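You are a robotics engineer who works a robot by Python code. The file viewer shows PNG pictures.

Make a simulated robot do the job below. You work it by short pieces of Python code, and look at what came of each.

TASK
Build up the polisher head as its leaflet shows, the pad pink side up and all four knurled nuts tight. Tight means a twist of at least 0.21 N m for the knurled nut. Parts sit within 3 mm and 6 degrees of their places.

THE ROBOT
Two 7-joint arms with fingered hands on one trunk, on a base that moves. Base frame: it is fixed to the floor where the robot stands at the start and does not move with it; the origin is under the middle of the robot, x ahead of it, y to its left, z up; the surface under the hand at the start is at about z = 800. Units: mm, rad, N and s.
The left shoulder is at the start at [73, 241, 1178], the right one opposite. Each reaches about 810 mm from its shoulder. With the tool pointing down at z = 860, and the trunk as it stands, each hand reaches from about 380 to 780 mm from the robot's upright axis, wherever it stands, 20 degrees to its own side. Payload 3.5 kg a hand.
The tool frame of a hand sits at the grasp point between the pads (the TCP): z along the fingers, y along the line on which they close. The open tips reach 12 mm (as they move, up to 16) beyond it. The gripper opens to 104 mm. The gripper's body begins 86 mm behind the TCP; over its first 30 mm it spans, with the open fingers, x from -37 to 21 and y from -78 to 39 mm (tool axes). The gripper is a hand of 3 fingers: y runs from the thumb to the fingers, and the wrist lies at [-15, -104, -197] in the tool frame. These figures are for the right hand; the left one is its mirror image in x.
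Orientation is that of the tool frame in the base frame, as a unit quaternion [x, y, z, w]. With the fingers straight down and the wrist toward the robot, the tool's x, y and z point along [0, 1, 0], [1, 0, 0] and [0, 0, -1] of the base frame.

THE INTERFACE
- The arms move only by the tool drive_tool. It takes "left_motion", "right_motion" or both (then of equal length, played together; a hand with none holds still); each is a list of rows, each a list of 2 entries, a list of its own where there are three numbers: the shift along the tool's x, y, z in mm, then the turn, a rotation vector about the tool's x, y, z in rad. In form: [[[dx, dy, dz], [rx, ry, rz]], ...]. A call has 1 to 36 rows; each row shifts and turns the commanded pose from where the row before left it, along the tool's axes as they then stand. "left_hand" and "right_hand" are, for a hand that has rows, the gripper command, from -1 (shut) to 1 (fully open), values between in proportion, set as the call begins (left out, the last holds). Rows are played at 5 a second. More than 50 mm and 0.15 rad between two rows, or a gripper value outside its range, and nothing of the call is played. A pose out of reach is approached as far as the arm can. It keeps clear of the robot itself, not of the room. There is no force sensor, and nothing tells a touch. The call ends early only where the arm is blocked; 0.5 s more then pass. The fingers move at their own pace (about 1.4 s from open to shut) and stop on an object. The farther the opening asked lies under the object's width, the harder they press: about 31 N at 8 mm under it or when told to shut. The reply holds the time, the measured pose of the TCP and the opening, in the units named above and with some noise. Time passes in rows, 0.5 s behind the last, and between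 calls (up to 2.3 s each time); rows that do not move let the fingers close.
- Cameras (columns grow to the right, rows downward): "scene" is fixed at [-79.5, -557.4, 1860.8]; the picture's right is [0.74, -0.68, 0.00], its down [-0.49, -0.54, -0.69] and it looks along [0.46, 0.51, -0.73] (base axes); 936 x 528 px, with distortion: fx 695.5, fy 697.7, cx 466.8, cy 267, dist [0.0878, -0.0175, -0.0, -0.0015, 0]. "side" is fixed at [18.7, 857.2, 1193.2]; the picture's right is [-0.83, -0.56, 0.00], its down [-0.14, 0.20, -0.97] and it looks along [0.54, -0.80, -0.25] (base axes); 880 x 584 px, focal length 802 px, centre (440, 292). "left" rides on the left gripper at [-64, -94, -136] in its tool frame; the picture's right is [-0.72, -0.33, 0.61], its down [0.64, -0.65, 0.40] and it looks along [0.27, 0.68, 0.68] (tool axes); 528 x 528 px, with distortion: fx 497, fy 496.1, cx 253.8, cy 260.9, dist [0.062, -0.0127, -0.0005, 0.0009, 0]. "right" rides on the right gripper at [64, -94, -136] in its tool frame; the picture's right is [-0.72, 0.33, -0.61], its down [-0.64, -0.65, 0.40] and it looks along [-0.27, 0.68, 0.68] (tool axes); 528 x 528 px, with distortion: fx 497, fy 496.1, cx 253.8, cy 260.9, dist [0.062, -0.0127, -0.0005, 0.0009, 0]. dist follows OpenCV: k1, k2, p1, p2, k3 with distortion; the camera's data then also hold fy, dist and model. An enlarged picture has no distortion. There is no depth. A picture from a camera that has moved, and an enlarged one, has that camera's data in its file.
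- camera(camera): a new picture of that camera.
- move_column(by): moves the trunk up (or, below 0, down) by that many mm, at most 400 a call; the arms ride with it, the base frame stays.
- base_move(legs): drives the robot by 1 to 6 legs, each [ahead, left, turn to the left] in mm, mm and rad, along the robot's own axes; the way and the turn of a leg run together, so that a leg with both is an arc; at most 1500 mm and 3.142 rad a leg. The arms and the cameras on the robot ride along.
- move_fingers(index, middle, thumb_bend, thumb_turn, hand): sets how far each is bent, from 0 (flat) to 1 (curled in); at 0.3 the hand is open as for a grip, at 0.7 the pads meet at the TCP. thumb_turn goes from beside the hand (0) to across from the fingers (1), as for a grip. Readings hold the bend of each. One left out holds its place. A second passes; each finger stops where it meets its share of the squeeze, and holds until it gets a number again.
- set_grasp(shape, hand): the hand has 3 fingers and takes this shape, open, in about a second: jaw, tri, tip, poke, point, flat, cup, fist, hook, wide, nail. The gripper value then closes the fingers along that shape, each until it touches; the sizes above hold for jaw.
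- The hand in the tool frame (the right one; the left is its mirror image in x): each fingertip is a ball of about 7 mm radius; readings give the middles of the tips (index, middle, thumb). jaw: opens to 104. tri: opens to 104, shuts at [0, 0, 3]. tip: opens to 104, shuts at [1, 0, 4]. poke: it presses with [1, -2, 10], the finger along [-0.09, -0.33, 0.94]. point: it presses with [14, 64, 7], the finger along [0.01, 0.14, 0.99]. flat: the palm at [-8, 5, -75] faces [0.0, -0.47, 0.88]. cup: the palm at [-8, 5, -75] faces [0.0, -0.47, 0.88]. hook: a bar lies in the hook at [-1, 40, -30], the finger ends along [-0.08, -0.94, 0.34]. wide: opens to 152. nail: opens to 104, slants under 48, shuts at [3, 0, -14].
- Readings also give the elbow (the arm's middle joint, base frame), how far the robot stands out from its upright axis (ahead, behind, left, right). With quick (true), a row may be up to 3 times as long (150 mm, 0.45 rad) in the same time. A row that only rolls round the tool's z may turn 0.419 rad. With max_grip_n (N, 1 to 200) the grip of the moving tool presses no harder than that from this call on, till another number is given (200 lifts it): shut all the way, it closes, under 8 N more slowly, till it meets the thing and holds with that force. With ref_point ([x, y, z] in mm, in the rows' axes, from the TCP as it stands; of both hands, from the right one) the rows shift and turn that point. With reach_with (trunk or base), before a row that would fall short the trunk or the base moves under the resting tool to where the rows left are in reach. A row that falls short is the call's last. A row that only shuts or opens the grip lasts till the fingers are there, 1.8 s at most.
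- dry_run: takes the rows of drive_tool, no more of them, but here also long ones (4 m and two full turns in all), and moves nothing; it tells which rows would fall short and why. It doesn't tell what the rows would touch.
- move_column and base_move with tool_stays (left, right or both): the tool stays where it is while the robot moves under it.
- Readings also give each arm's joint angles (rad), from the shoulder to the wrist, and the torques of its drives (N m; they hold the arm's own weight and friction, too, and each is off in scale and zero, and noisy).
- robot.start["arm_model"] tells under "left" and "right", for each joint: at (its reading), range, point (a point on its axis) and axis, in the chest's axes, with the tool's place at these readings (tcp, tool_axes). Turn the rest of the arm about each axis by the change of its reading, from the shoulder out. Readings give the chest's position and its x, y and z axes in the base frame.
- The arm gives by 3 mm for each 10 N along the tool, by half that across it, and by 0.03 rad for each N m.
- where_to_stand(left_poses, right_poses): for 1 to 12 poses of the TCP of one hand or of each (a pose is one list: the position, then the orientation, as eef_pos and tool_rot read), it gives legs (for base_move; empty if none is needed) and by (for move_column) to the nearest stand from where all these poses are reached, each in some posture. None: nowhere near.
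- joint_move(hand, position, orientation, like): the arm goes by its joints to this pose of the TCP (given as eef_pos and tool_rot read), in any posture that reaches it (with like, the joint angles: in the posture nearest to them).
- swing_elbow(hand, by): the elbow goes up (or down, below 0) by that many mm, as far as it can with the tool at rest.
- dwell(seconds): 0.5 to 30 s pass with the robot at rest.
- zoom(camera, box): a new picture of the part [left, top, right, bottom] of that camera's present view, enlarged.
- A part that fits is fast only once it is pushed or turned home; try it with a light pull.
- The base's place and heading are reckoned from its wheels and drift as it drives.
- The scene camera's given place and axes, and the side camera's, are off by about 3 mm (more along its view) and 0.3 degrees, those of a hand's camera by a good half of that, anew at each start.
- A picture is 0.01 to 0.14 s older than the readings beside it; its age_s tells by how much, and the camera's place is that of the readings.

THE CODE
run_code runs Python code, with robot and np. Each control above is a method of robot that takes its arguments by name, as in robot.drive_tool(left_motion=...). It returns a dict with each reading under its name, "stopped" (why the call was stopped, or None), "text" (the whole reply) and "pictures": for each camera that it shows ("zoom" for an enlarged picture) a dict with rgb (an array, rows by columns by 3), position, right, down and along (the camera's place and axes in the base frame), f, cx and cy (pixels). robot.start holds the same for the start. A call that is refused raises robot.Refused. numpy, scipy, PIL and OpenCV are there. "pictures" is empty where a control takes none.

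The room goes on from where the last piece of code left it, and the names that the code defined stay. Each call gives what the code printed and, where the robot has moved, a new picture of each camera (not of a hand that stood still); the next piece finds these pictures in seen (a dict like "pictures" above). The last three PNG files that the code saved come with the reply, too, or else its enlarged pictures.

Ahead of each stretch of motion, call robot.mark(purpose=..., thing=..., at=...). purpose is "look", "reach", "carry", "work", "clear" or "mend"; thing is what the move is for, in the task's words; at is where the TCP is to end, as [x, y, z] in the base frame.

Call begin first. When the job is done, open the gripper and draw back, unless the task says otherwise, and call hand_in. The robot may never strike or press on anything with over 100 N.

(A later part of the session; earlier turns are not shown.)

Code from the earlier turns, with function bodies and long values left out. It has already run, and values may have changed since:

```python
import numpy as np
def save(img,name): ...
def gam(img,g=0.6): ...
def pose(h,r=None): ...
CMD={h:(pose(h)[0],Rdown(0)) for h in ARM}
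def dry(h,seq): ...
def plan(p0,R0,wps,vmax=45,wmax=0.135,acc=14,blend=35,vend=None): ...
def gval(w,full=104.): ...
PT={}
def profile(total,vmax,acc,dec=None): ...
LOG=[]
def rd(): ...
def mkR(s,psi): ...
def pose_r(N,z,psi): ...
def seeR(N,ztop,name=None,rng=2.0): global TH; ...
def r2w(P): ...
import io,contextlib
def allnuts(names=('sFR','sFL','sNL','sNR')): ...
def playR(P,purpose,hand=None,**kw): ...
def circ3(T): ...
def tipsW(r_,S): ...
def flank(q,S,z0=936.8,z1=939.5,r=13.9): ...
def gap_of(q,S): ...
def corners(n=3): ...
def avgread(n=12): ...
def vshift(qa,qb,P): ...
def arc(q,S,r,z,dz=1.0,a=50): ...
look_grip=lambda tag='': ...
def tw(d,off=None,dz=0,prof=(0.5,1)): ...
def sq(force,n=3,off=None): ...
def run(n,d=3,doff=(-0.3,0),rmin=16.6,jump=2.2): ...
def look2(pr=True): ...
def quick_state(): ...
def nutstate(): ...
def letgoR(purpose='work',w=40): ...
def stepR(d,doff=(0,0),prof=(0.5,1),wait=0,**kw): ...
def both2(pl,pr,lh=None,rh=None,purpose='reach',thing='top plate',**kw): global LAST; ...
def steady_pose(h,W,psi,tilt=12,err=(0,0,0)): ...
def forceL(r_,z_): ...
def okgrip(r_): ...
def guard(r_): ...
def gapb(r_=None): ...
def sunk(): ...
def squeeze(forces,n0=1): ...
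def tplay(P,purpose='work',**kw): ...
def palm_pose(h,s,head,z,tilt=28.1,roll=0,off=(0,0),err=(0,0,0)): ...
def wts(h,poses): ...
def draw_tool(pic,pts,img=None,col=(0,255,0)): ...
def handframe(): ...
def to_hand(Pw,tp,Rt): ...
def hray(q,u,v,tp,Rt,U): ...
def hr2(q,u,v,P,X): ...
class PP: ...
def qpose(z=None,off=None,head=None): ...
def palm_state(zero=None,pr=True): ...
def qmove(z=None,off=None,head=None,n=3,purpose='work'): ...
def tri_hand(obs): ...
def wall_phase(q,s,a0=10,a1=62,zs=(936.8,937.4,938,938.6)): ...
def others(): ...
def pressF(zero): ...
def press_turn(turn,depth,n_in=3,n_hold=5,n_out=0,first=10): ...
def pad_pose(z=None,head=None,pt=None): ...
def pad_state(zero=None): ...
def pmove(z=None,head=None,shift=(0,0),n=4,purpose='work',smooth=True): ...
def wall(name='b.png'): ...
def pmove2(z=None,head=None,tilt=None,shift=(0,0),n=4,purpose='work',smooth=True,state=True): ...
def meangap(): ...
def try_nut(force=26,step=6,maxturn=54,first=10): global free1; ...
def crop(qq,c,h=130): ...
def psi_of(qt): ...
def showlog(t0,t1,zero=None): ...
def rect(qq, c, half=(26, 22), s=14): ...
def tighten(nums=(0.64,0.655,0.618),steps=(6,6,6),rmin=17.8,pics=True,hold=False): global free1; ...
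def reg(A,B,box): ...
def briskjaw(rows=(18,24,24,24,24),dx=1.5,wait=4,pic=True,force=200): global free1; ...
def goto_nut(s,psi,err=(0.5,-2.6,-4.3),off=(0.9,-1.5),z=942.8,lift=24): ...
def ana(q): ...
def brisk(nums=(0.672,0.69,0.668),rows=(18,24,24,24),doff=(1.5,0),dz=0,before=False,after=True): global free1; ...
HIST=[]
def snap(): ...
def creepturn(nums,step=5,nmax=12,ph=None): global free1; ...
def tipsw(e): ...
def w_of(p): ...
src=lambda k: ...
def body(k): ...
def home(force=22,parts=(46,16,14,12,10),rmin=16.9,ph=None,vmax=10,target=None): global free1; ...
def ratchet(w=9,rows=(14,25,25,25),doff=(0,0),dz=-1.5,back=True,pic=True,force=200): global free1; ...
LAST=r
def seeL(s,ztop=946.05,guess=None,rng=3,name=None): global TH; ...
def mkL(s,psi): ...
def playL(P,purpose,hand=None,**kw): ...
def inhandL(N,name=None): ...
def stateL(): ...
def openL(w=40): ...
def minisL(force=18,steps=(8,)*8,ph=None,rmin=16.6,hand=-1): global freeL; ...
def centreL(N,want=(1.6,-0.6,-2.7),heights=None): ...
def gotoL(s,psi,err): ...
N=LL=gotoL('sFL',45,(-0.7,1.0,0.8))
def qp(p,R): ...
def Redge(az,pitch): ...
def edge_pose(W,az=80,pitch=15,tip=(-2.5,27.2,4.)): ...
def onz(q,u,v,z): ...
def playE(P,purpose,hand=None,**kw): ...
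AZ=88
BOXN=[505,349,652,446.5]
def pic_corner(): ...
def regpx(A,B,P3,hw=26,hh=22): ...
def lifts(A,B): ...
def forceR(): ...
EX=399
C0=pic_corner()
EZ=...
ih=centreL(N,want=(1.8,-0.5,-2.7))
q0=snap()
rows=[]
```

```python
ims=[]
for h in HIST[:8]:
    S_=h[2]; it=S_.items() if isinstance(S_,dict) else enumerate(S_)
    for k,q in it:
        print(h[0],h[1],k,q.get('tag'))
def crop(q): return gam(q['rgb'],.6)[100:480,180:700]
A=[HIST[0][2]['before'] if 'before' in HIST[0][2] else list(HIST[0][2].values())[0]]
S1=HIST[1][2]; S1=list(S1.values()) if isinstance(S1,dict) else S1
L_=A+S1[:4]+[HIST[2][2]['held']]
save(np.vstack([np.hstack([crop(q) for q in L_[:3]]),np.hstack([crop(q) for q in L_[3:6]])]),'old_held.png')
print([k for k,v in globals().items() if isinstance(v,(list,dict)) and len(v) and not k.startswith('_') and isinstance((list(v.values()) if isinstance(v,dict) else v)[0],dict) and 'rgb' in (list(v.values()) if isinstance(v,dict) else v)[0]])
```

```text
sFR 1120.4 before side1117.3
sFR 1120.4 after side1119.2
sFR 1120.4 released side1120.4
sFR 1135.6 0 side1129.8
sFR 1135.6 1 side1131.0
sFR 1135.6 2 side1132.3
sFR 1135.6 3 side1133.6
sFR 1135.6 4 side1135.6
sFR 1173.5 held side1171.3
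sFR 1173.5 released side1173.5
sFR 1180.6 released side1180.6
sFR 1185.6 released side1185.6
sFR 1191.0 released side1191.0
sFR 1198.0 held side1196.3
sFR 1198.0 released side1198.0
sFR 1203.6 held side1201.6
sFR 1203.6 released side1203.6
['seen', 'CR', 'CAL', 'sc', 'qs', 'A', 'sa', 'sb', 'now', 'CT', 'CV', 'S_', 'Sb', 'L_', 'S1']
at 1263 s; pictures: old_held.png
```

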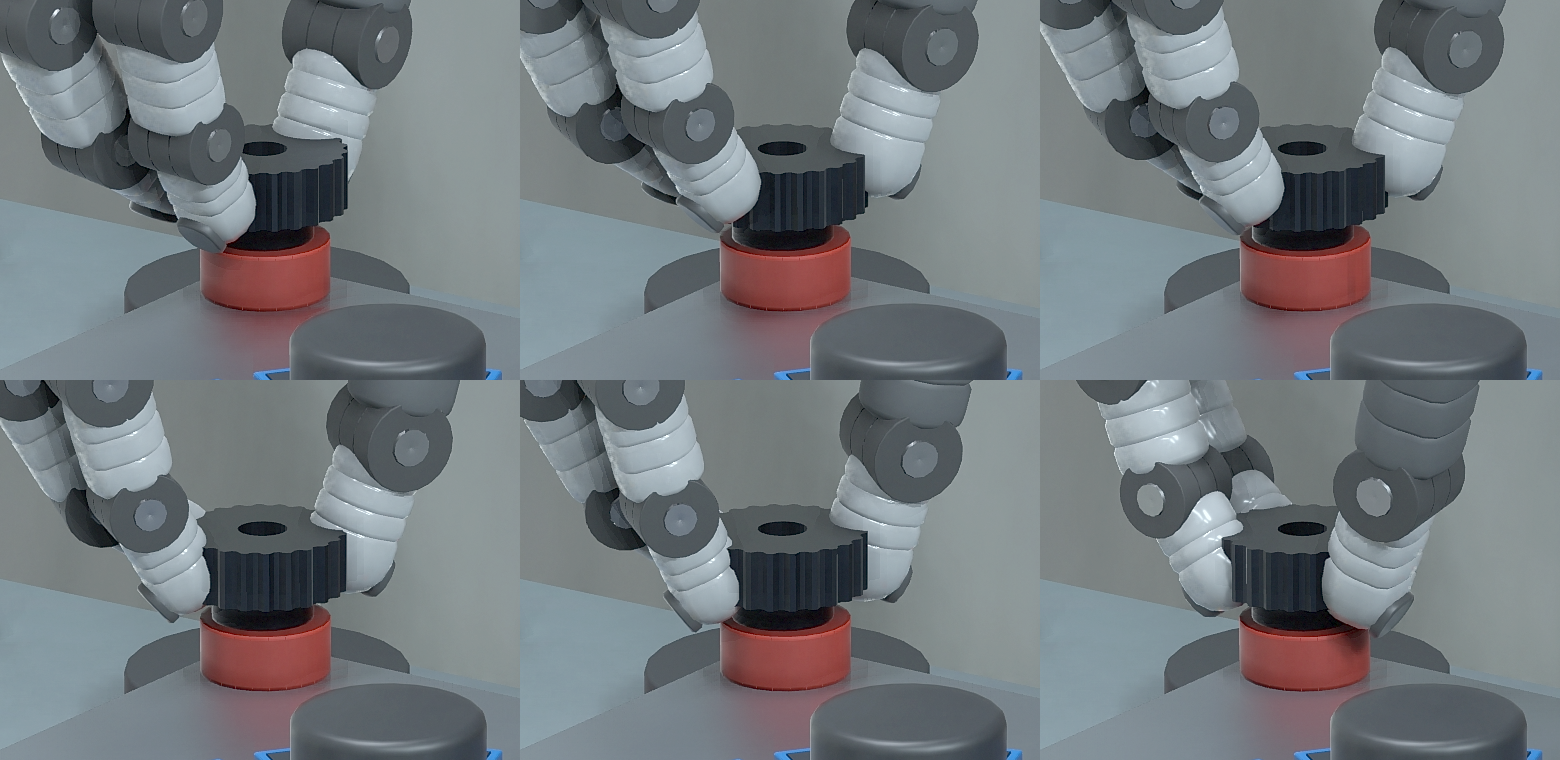

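```python
print(np.array([r2w(t) for t in tipsw(LAST)]).round(1)); print(LAST['right_fingertips'],LAST['right_bend']); print(CMD['right'][1].round(2), r2w(CMD['right'][0]), pose('right')[0]-CMD['right'][0]); print(EX,EZ,AZ,BOXN)
print(LAST['left_fingertips'],pose('left')[0]-CMD['left'][0], CMD['left'][0])
# tips against the opening, from the log
D=[(e['right_gripper_width'],e['right_fingertips'],e['right_bend'][:3]) for e in LOG if e.get('right_shape')=='jaw']
seenw={}
for w,T,b in D: seenw[round(w/4)*4]=(w,T,b)
for k in sorted(seenw): print(seenw[k])
```

```text
[[410.9 186.9 909. ]
 [393.4 188.1 909. ]
 [404.9 200.4 964.2]]
[[6.4, 29.0, 4.1], [-11.1, 28.8, 4.6], [0.1, -27.7, 2.8]] [0.53, 0.53, 0.55, 1.0]
[[ 1.   -0.01  0.03]
 [-0.03 -0.26  0.97]
 [ 0.   -0.97 -0.26]] [401.61 191.09 938.81] [ 2.89 -0.49 -0.71]
399 911.5 88 [505, 349, 652, 446.5]
[[-6.3, 27.1, 3.9], [11.1, 27.1, 4.1], [0.2, -28.0, 3.3]] [-1.35 -1.    0.63] [481.85 351.2  942.27]
(0.0, [[3.9, -10.6, -2.7], [-9.8, -6.7, -2.5], [-1.4, 17.6, -8.6]], [0.75, 0.75, 0.77])
(3.6, [[7.0, 6.8, 1.9], [-11.3, 2.3, 2.9], [1.3, 10.9, -6.0]], [0.71, 0.71, 0.78])
(9.3, [[9.1, 6.5, 2.0], [-10.9, 7.8, 3.3], [6.7, 7.3, -6.3]], [0.71, 0.7, 0.75])
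(13.7, [[5.3, 15.2, 3.9], [-12.2, 10.0, 1.2], [-9.6, -10.2, -0.5]], [0.64, 0.7, 0.64])
(14.0, [[6.9, 14.2, 3.7], [-10.0, 6.7, 0.8], [-8.0, -10.7, 0.5]], [0.65, 0.71, 0.64])
(18.1, [[6.6, 8.8, 1.7], [-10.5, 15.7, 4.0], [-1.3, -14.7, 1.6]], [0.7, 0.64, 0.62])
(22.0, [[5.9, 15.6, 3.5], [-11.3, 16.3, 4.3], [-0.3, -21.1, 3.3]], [0.64, 0.63, 0.59])
(28.4, [[5.9, 25.8, 4.0], [-11.6, 26.4, 4.4], [-0.2, 3.5, -4.8]], [0.56, 0.55, 0.83])
(36.4, [[5.7, 26.5, 4.6], [-10.3, 27.3, 4.1], [-0.3, -26.8, 2.9]], [0.54, 0.55, 0.57])
(41.0, [[6.4, 29.0, 4.1], [-11.1, 28.8, 4.6], [0.1, -27.7, 2.8]], [0.53, 0.53, 0.55])
(42.2, [[6.1, 27.5, 3.8], [-10.6, 27.8, 4.1], [-0.4, -27.8, 3.3]], [0.55, 0.54, 0.53])
at 1263 s; pictures: none, as the robot has not moved
```

```python
p0,R0=CMD['right']; PE0=p0.copy()
playE([(p0-[0,0,h],R0) for h in (3,8,13)],'work')
print('off the plate',forceR(),lifts(C0,pic_corner()))
playE([(p0-[0,0,h],R0) for h in (16,18,19)],'work',hand=gval(12),max_grip_n=200)
def stE():
    print(LAST['clock'],'down',round(PE0[2]-CMD['right'][0][2],1),'F',forceR(),LAST['right_fingertips'][2],'thumb',r2w(tipsw(LAST)[2]).round(1),lifts(C0,pic_corner()),'sFL',tuple(map(float,ana(snap()))))
stE()
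for h in (23,27):
    playE([(p0-[0,0,h-1.5],R0),(p0-[0,0,h],R0)],'work'); stE()
    if forceR()[2]<-22: break
```

```text
off the plate [-0.5 -0.5  0.7] {'plate': (0.072, -0.015), 'flange': (-0.009, 0.001), 'nut': (0.006, -0.005)}
1265.0 down 19.0 F [-0.3 -0.8  2.3] [0.3, -11.3, 2.0] thumb [405.1 195.2 929.4] {'plate': (0.066, -0.104), 'flange': (-0.007, 0.009), 'nut': (-0.013, -0.067)} sFL (-0.046, 8.4, 0.14)
1265.9 down 23.0 F [-0.3  0.3 -0.7] [0.4, -13.8, 3.0] thumb [403.7 197.2 928.6] {'plate': (0.071, -0.123), 'flange': (-0.008, 0.007), 'nut': (-0.005, -0.086)} sFL (-0.052, 8.4, 0.14)
1266.7 down 27.0 F [-0.7  2.1 -3.5] [-0.5, -16.4, 2.5] thumb [404.5 195.8 927.2] {'plate': (0.08, -0.118), 'flange': (-0.006, 0.005), 'nut': (-0.008, -0.084)} sFL (-0.058, 8.4, 0.14)
at 1267 s; pictures: scene, right, side, 4745_zoom.png, 4748_zoom.png, 4749_zoom.png
```

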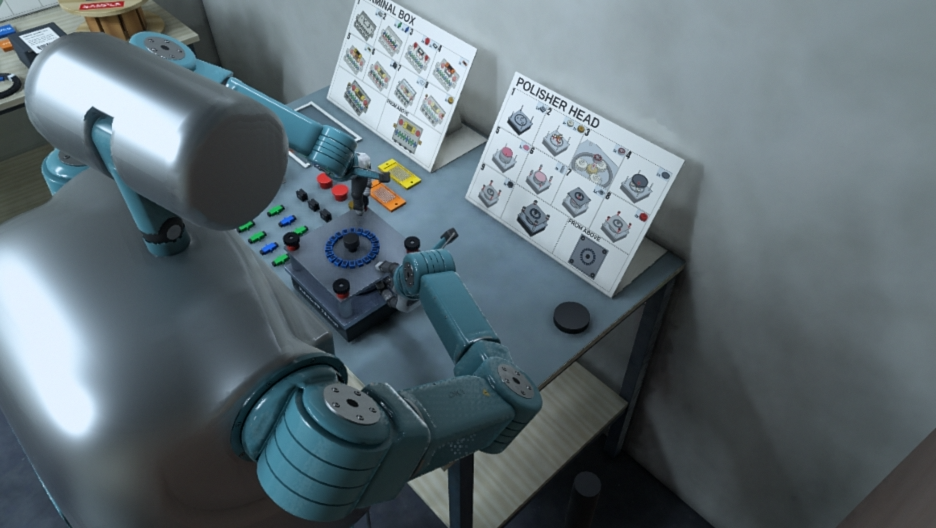

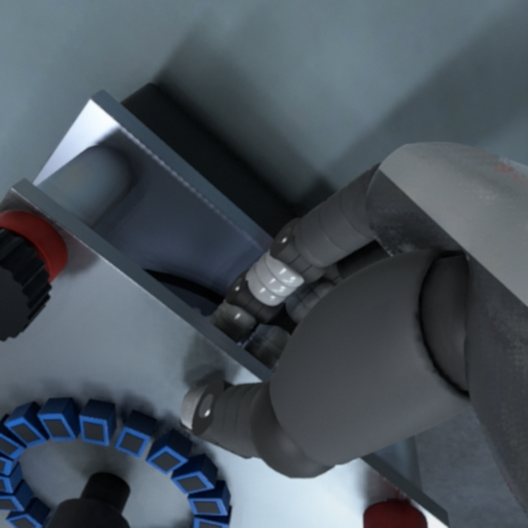

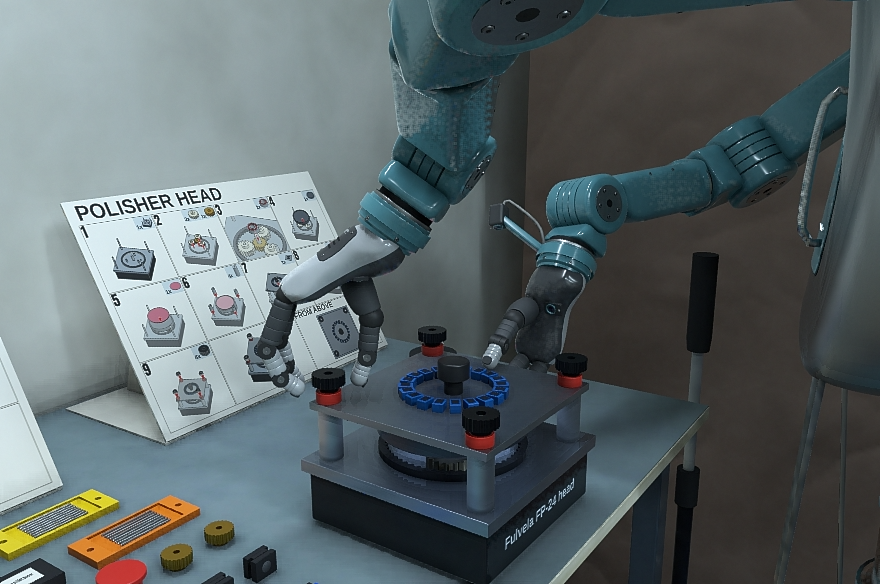

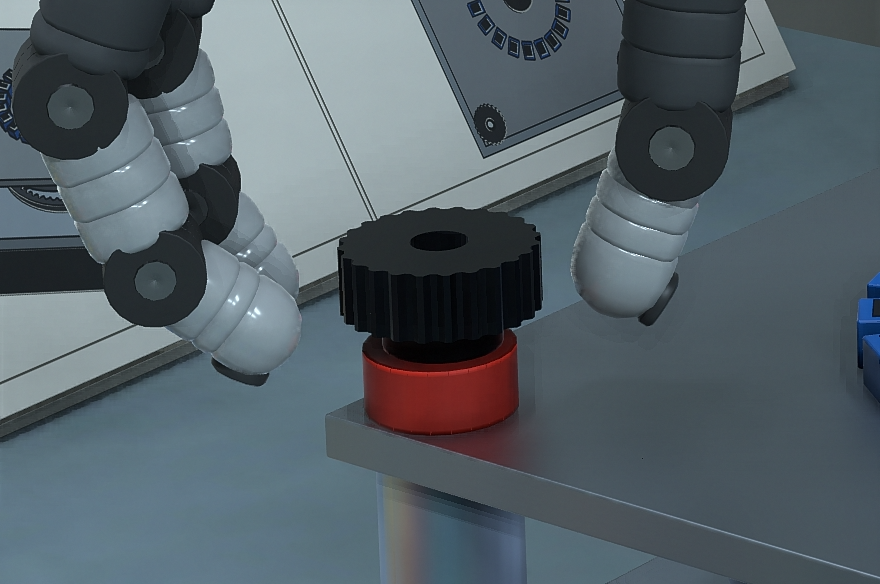

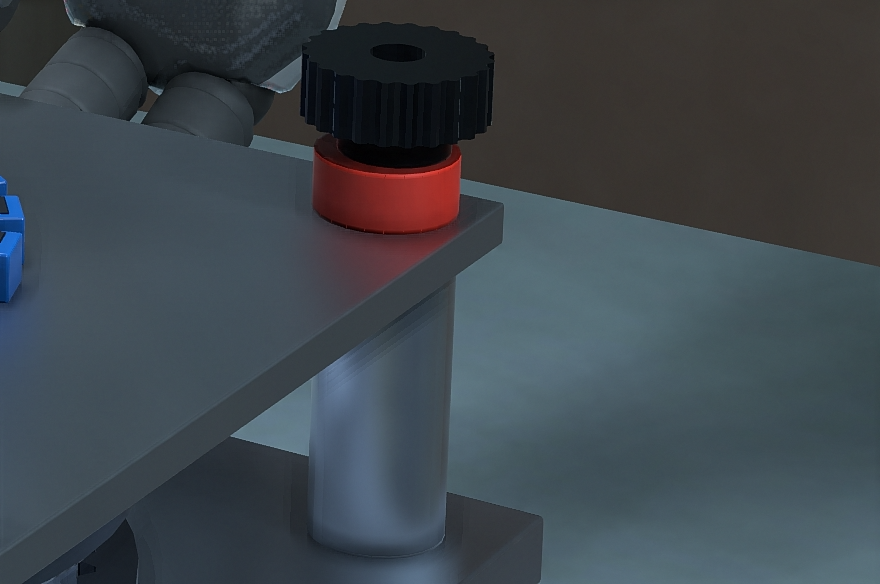

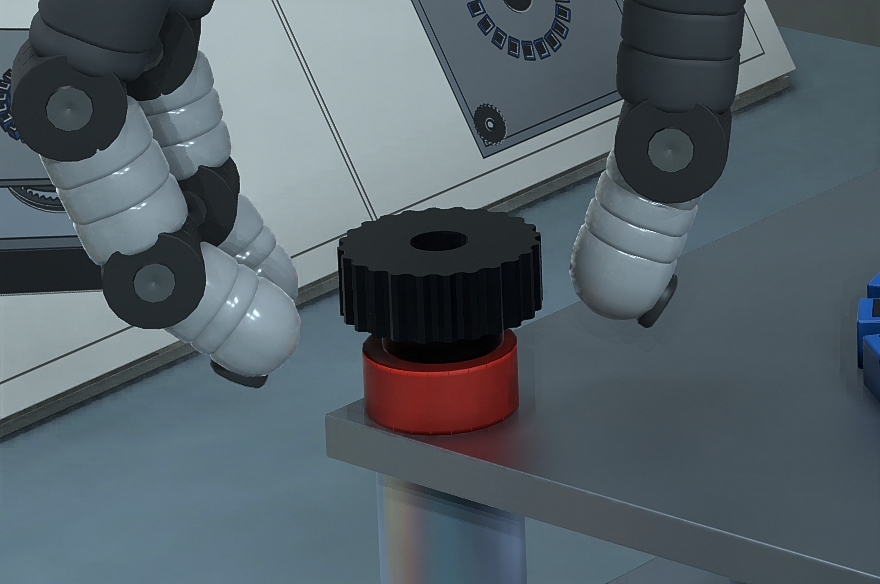

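```python
def fingersE(i,m,t,purpose='work'):
    global LAST
    robot.mark(purpose=purpose,thing='top plate',at=r2w(CMD['right'][0]).tolist())
    LAST=robot.move_fingers(index=i,middle=m,thumb_bend=t,hand='right'); LOG.append({**{k:v for k,v in LAST.items() if k not in('pictures','text')},'cmd':CMD['right'],'hand':(i,m,t,None)})
    print(LAST['right_bend'],LAST['right_fingertips'],'err',(pose('right')[0]-CMD['right'][0]).round(1))
print(LAST['right_bend'],LAST['right_fingertips'],(pose('right')[0]-CMD['right'][0]).round(1))
fingersE(None,None,0.76); stE()
```

```text
[0.65, 0.65, 0.65, 1.0] [[5.5, 13.7, 4.0], [-10.2, 13.5, 4.6], [-0.5, -16.4, 2.5]] [ 3.2 -1.9  0.2]
[0.61, 0.65, 0.76, 1.0] [[5.8, 17.0, 5.0], [-10.7, 14.4, 3.3], [2.2, 9.8, -2.9]] err [  6.3 -14.2   4.8]
1267.7 down 27.0 F [-2.9  1.7  5.2] [2.2, 9.8, -2.9] thumb [410.  171.5 907.9] {'plate': (0.076, -0.112), 'flange': (0.004, -0.011), 'nut': (-0.004, -0.085)} sFL (-0.061, 8.4, 0.14)
at 1268 s; pictures: scene, right, side, 4752_zoom.png, 4753_zoom.png
```

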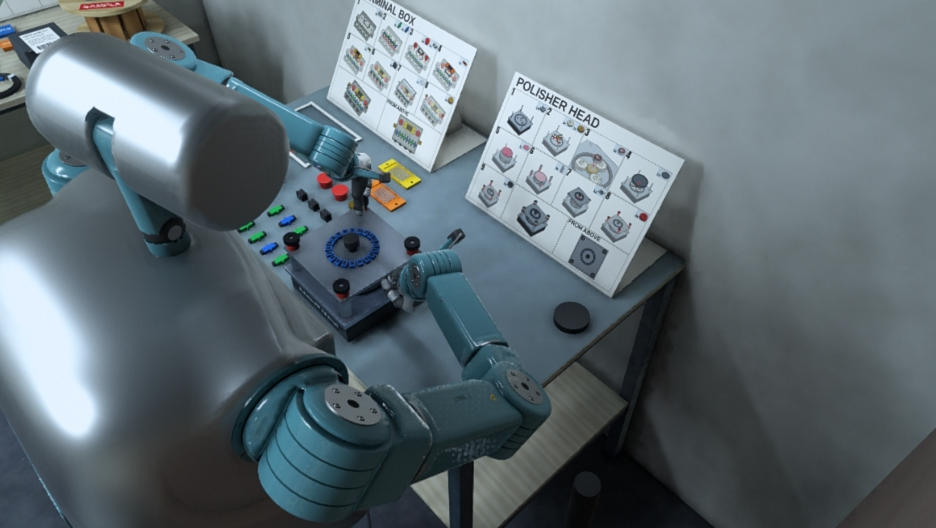

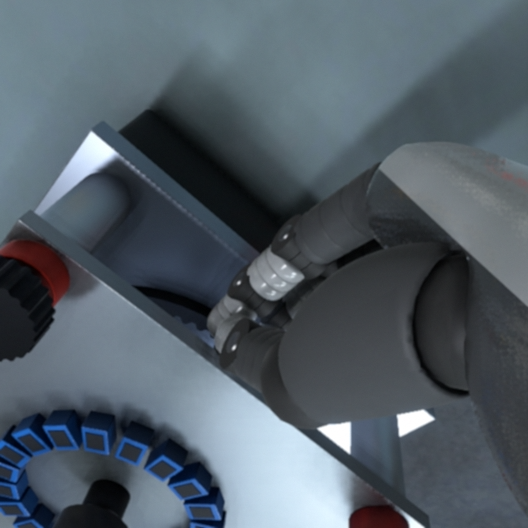

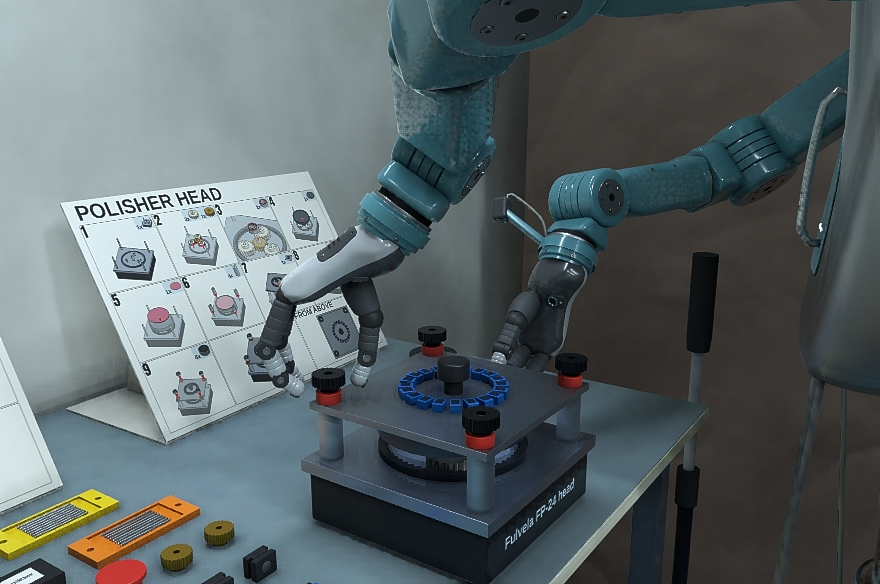

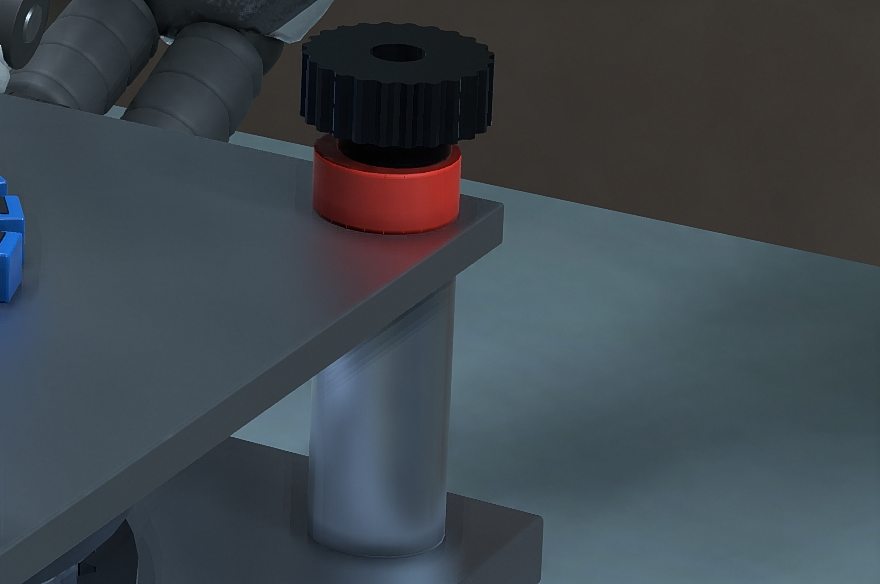

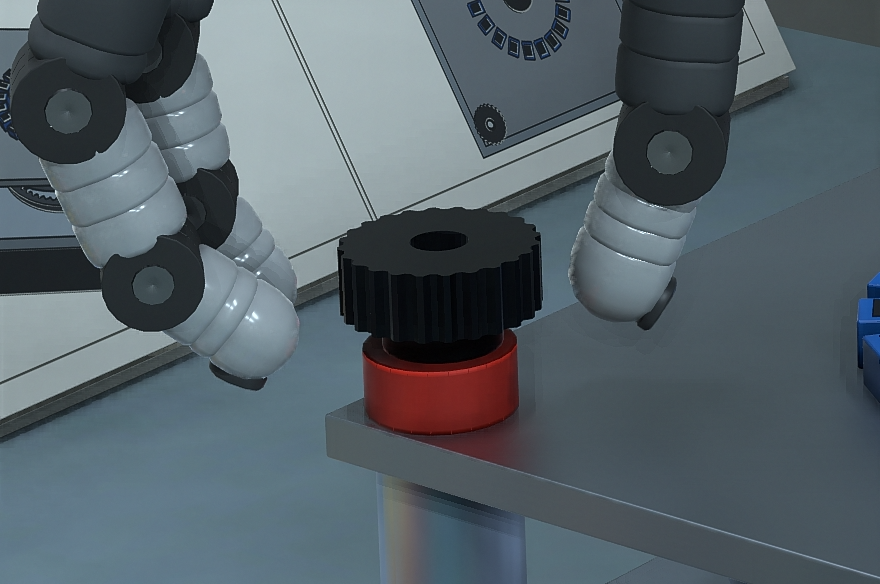

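```python
p0,R0=CMD['right']
playE([(p0+[0,-h,h*0.12],R0) for h in (8,22,38,50,55)],'mend')
print((pose('right')[0]-CMD['right'][0]).round(1),forceR(),lifts(C0,pic_corner()),LAST['right_fingertips']); print(r2w(CMD['right'][0]))
showlog(990,1036)
allnuts()
```

```text
[ 4.8 -5.   5.4] [-0.9 -1.5  2. ] {'plate': (0.079, -0.007), 'flange': (0.022, -0.037), 'nut': (0.013, -0.008)} [[6.0, 15.0, 4.7], [-10.7, 14.4, 3.3], [2.2, 9.8, -2.9]]
[401.61 136.09 918.41]
992.0 ps52 -1 w 18.4 [0.65, 0.63, 0.62, 1.0] [[6.5, 13.7, 4.4], [-11.0, 16.1, 3.8], [0.0, -18.5, 2.8]] d [-1.8 -0.6  2.9] rv [ 1.  2. -3.] F [0. 0. 0.] Mz 0.00
993.1 ps52 -1 w 13.1 [0.68, 0.66, 0.63, 1.0] [[3.5, 11.3, 3.3], [-11.5, 12.4, 2.5], [0.7, -14.7, 2.4]] d [ 1.4 -0.   2.8] rv [-2.  7. -3.] F [-5. -1. -0.] Mz 0.14
994.7 ps52 -0.23 w 41.0 [0.55, 0.55, 0.54, 1.0] [[6.2, 26.7, 3.6], [-10.9, 27.6, 3.8], [-0.5, -28.2, 3.6]] d [-2.6 -0.9  3. ] rv [-1.  3.  3.] F [ 1. -0. -2.] Mz -0.05
998.8 ps52 -1 w 21.6 [0.62, 0.62, 0.61, 1.0] [[5.7, 17.2, 3.9], [-11.3, 17.5, 4.2], [-0.8, -18.6, 2.8]] d [-2.8 -1.3  3. ] rv [-1.  3.  1.] F [ 1. -1. -2.] Mz 0.02
1001.1 ps118 None w 19.7 [0.66, 0.65, 0.62, 1.0] [[6.6, 14.1, 2.5], [-10.1, 13.8, 2.9], [0.1, -16.4, 2.3]] d [ 1.9 -3.5  3.6] rv [-8. -2.  4.] F [-6.  6. -1.] Mz 0.04
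1007.8 ps140 None w 18.1 [0.67, 0.65, 0.63, 1.0] [[6.7, 12.7, 2.9], [-10.1, 13.8, 2.9], [0.3, -17.8, 2.6]] d [ 2.6 -3.   3.5] rv [-2. -1.  2.] F [-9.  3.  1.] Mz 0.17
1012.0 ps-165 None w 19.9 [0.66, 0.65, 0.62, 1.0] [[5.8, 14.3, 3.0], [-11.2, 14.2, 3.4], [-0.4, -16.3, 2.7]] d [ 3.8 -1.3  3.2] rv [-5. -9.  6.] F [-6. -3. -2.] Mz 0.07
1016.1 ps-165 -1 w 16.4 [0.68, 0.65, 0.63, 1.0] [[7.0, 11.7, 2.2], [-10.3, 14.0, 3.5], [0.3, -16.3, 3.2]] d [ 3.2 -1.6  3.2] rv [-2. -9.  6.] F [-5. -2. -1.] Mz 0.13
1021.5 ps-165 -1 w 15.9 [0.66, 0.66, 0.64, 1.0] [[6.5, 11.9, 3.0], [-10.9, 13.1, 3.4], [1.4, -17.1, 2.7]] d [ 2.8 -0.7  2.2] rv [-2. -9.  4.] F [-4. -3.  0.] Mz 0.09
1034.2 ps12 -1 w 9.3 [0.71, 0.7, 0.75, 1.0] [[9.1, 6.5, 2.0], [-10.9, 7.8, 3.3], [6.7, 7.3, -6.3]] d [2.  7.4 0.8] rv [-9. 20. 11.] F [ -9. -13.  -2.] Mz 0.17
1269.3 {'sFR': (np.float64(-0.086), (6.9, 0.088)), 'sFL': (np.float64(-0.011), (8.4, 0.138)), 'sNL': (np.float64(-0.049), (14.8, 0.167)), 'sNR': (np.float64(-0.146), (10.2, 0.146))}
at 1269 s; pictures: scene, right, side, 4769_zoom.png, 4771_zoom.png, 4773_zoom.png
```

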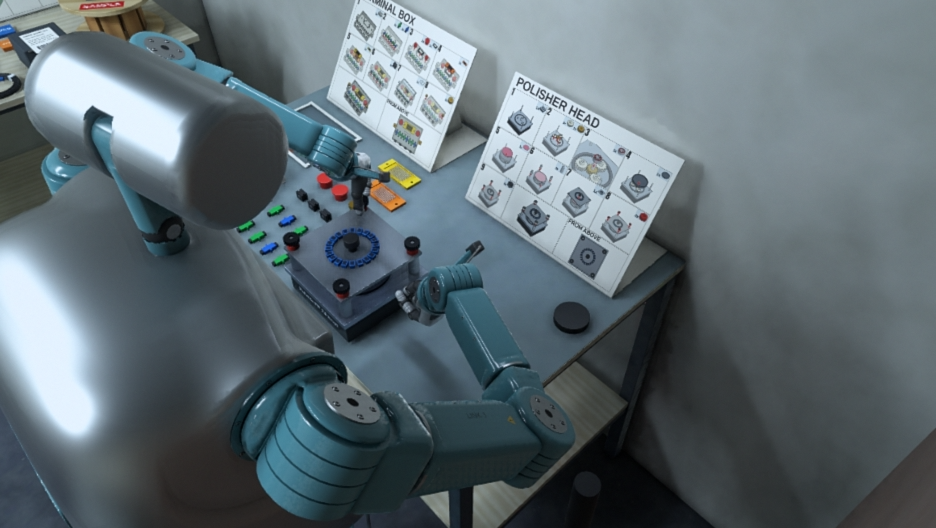

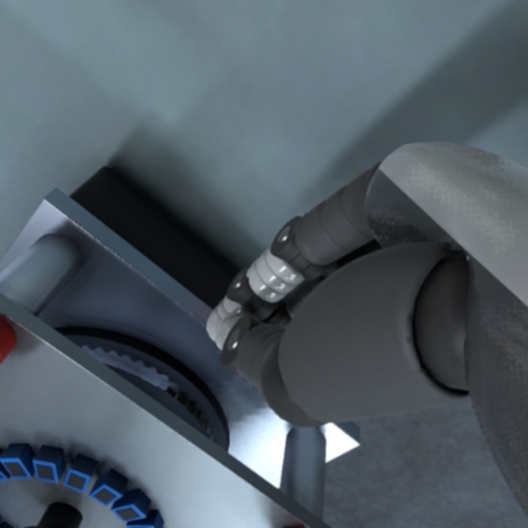

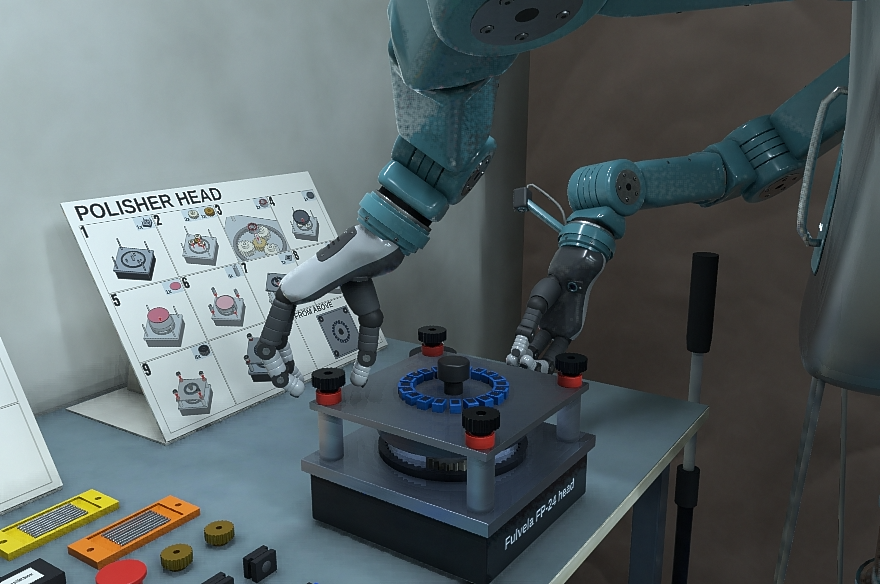

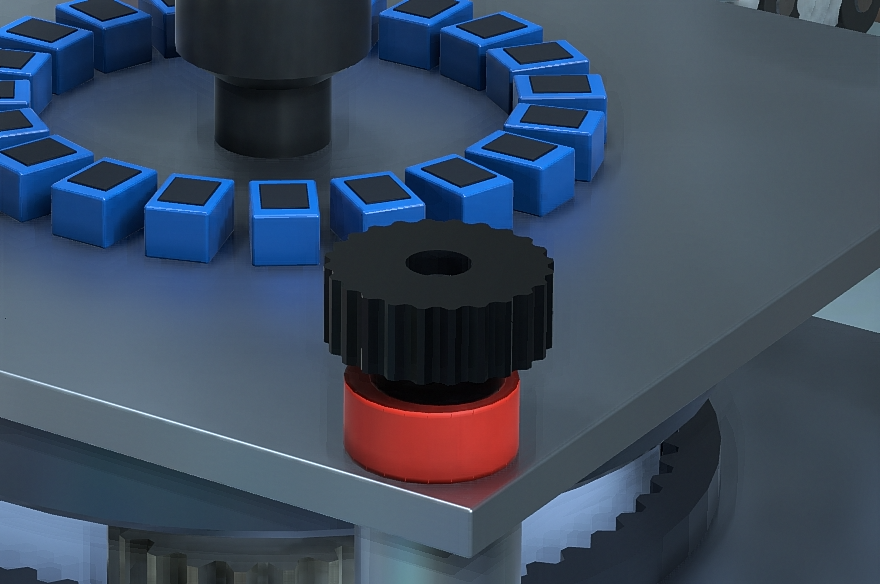

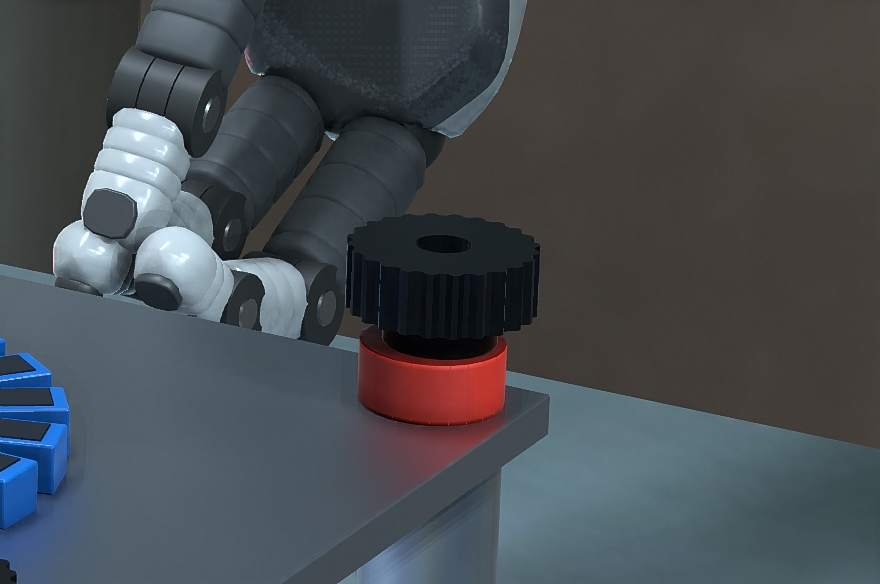

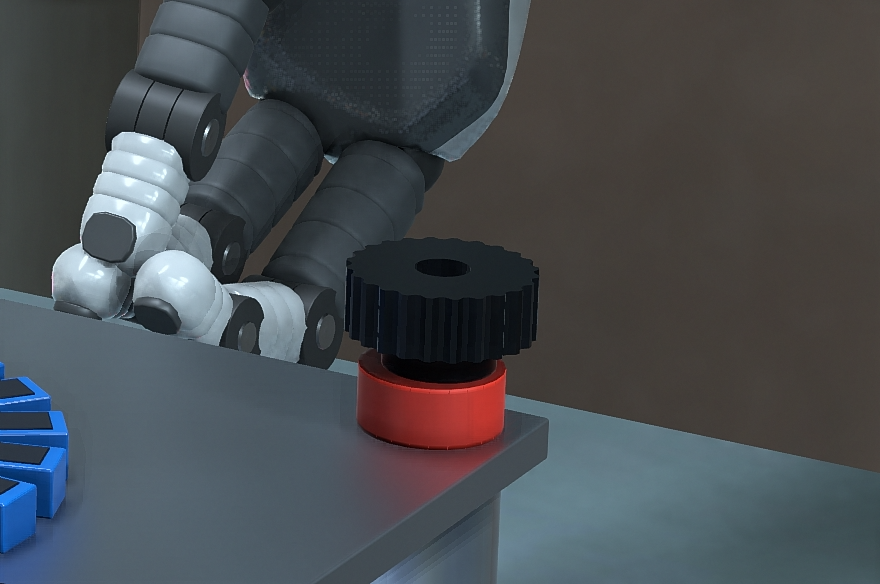

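```python
CMD['right']=pose('right')
def handpts(h,p,R):
    m=np.array([1 if h=='right' else -1,1,1.])
    B=[((0,28,3),12),((0,-28,3),9),((0,55,-35),20),((0,45,-75),25),((-5,0,-100),35),((0,-50,-60),20),((-8,-50,-130),40),((-15,-104,-197),52),((64,-94,-136),28),((30,-100,-165),15)]
    return [(p+R@(np.array(c)*m),r) for c,r in B]
def gapLR(pl,pr):
    return min(np.linalg.norm(a-b)-ra-rb for a,ra in handpts('left',*pl) for b,rb in handpts('right',*pr))
NR=mkR('sNR',0); NR.err={0:np.array([0.5,-1.0,-3.0])}; NR.off=np.array([-1.0,-1.0]); NR.z=943.0
for psi in (-20,0,20,45,70,100,130): print(psi,round(gapLR(CMD['left'],pose_r(NR,NR.z,psi))),round(gapLR(pose_r(N,N.z,10),pose_r(NR,NR.z,psi))))
p0,R0=CMD['right']
for psi0 in (10,):
    a=pose_r(NR,NR.z+30,psi0); b=pose_r(NR,NR.z+13,psi0)
    P=plan(p0,R0,[(np.array([395,112,950.]),R0,20),(np.array([335,150,1005.]),a[1],25),(a[0],a[1],8),(b[0],b[1])],vmax=36,acc=9)
    print(len(P),dry('right',P)['text'][:600]); print(min(gapLR(CMD['left'],x) for x in P))
    PP=P+[pose_r(NR,NR.z,x) for x in range(psi0,121,22)]
    print(dry('right',PP[:36])['text'][:600] if len(PP)<=36 else len(PP))
print(LAST['right_joint angles'],LAST['right_elbow'])
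```

```text
-20 70 56
0 68 48
20 66 38
45 64 34
70 65 41
100 64 50
130 55 50
22 every row is in reach
right fingertips at the last pose, as now bent (base frame): [[332.0, 204.0, 954.0], [334.0, 187.0, 955.0], [327.0, 200.0, 962.0]]
50.89126791417017
every row is in reach
right fingertips at the last pose, as now bent (base frame): [[303.0, 204.0, 941.0], [318.0, 212.0, 942.0], [308.0, 202.0, 949.0]]
[0.911, 0.234, -1.365, 1.543, 1.094, -0.916, 2.758] [269.6, -286.7, 1099.1]
at 1269 s; pictures: scene, side
```

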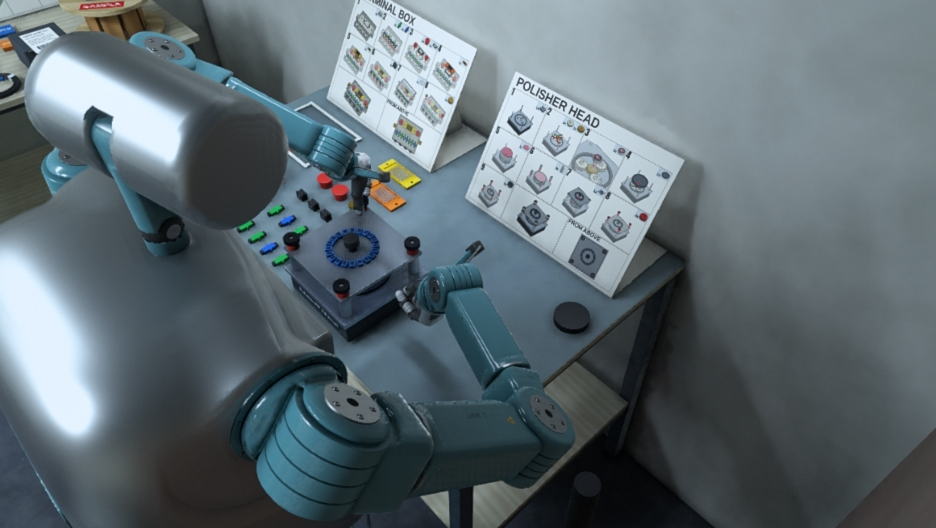

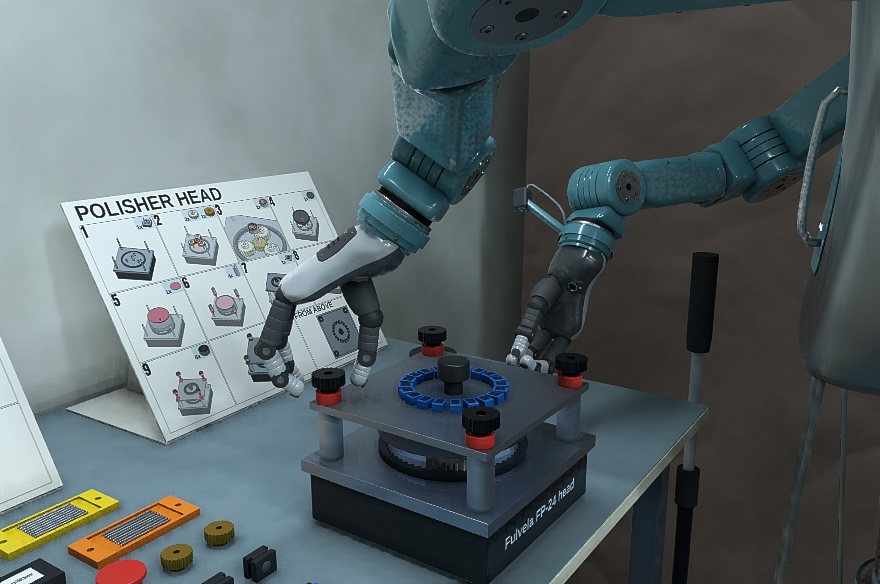

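```python
NL_=N; N=NR; N.psi=10; N.err={10:np.array([0.5,-1.0,-3.0])}
playR(P,'reach',hand=gval(40),max_grip_n=200,quiet=True)
print((pose('right')[0]-CMD['right'][0]).round(1),LAST['right_fingertips'],LAST['right_joint angles'])
ih,e,dc=seeR(N,946.05,'r_hover.png',rng=3.0)
print([l for l in LAST['text'].split('\n') if 'allow' in l])
```

```text
[ 0.6 -1.6  1.2] [[5.5, 26.7, 3.8], [-10.3, 27.2, 4.1], [0.6, -27.7, 3.3]] [1.07, -0.349, -1.639, 1.52, 0.386, -1.709, 1.59]
nut seen at [-2.18 -1.14] res 0.08 in hand [-0.84 -1.44 12.85] tcp err [-1.16 -2.25 -0.1 ]
["right joints allow a turn about the tool's z of: [0.0, -2.269]"]
at 1274 s; pictures: scene, right, side, r_hover.png
```

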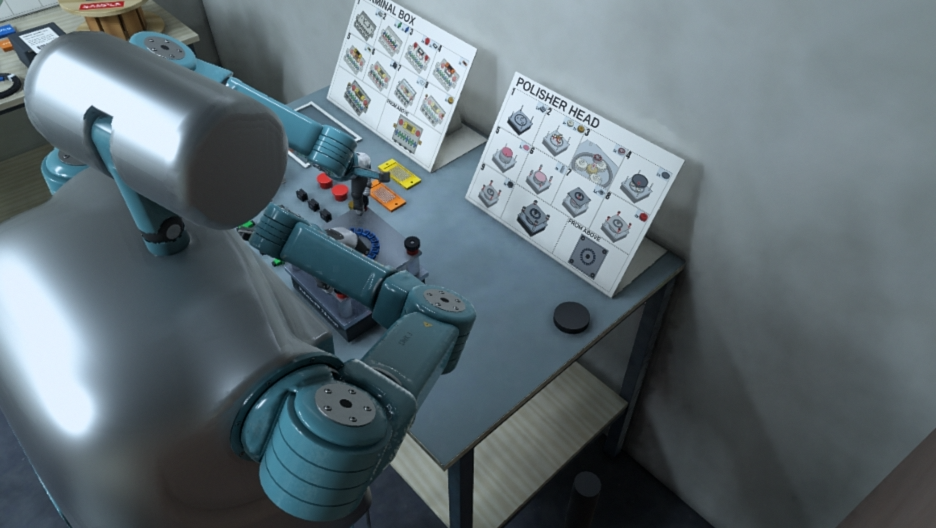

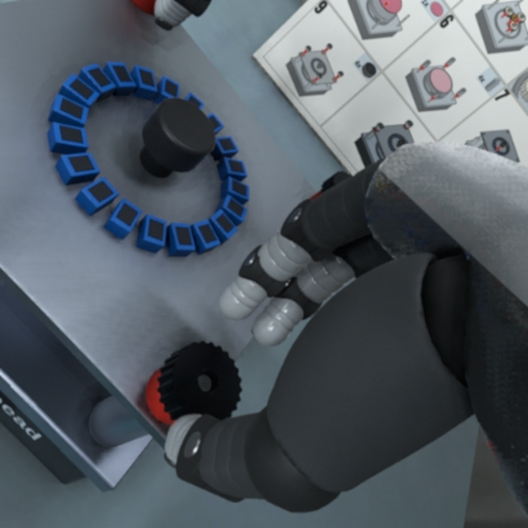

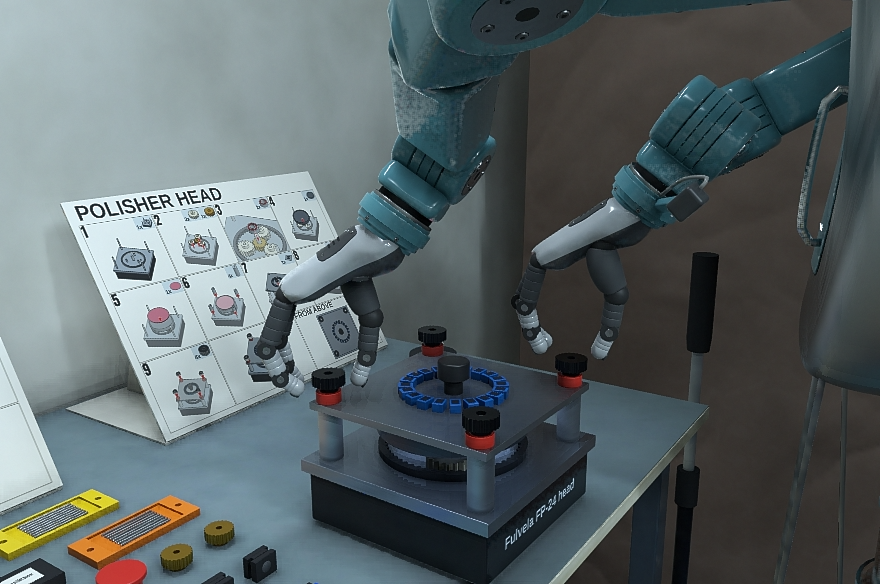

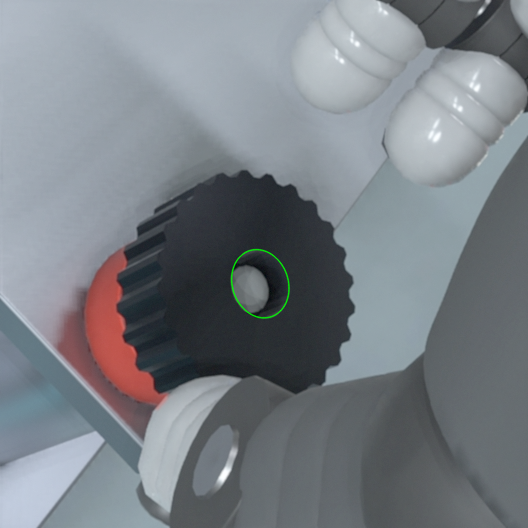

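```python
def inhandR(N,name=None,rng=2.0):
    with contextlib.redirect_stdout(io.StringIO()): ih,e,dc=seeR(N,946.05,name,rng)
    R=CMD['right'][1]; s_=R.T@np.r_[dc[:2],0]; d=np.array([-0.43,0.64]); ez=-(s_[:2]@d)/(1+d@d); ih2=ih+ez*np.r_[d,1]
    print('   seen off',dc[:2].round(2),'in hand',ih.round(2),'blended',ih2.round(2)); return ih2
def centreR(N,want=(-1.2,-0.8,-2.7)):
    ih=inhandR(N,rng=3.0); R=CMD['right'][1]; cur=R.T@(np.r_[N.Sr,946.05]-CMD['right'][0]); e=R@(cur-ih); N.err={N.psi:e}; N.off=np.array(want[:2]); N.z=946.05+want[2]; print('   err',e.round(2))
    H=ih[2]-want[2]; hs=[H*t for t in ((.75,.45,.2,.05,0) if H>12 else (.6,.25,.05,0))]
    playR([pose_r(N,N.z+h,N.psi) for h in hs],'reach',quiet=True); return inhandR(N,rng=3.0)
ih=centreR(N); print(ana(snap()))
if abs(ih[0]+1.2)<1.8 and abs(ih[1]+0.8)<1.8 and abs(ih[2]+2.7)<1.8:
    free1=LAST
    P=[pose_r(N,N.z,10)]*2+[pose_r(N,N.z,10+x) for x in profile(88,23,11)]
    playR(P,'work',hand=gval(19),max_grip_n=12,quiet=True); N.psi=98; quick_state()
    print(ana(snap()))
```

```text
seen off [-2.24 -1.14] in hand [-0.84 -1.5  12.85] blended [-1.17 -1.01 13.62]
   err [ 0.48 -0.83  0.67]
   seen off [-2.4  -1.22] in hand [-1.35 -0.34 -4.16] blended [-1.7   0.19 -3.34]
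(np.float64(-0.159), 10.2, np.float64(0.13))
1279.0 psi 98 [0.63, 0.64, 0.61] [[5.3, 15.5, 3.2], [-11.2, 15.2, 3.9], [-1.2, -19.7, 2.4]] w 20.7 | F [ 2.7 -0.2  4.7] Mz -0.16 circle [-2.6 -1.2] 18.5
(np.float64(0.261), 8.8, np.float64(0.02))
at 1279 s; pictures: scene, right, side, 4788_zoom.png, 4789_zoom.png, 4792_zoom.png
```

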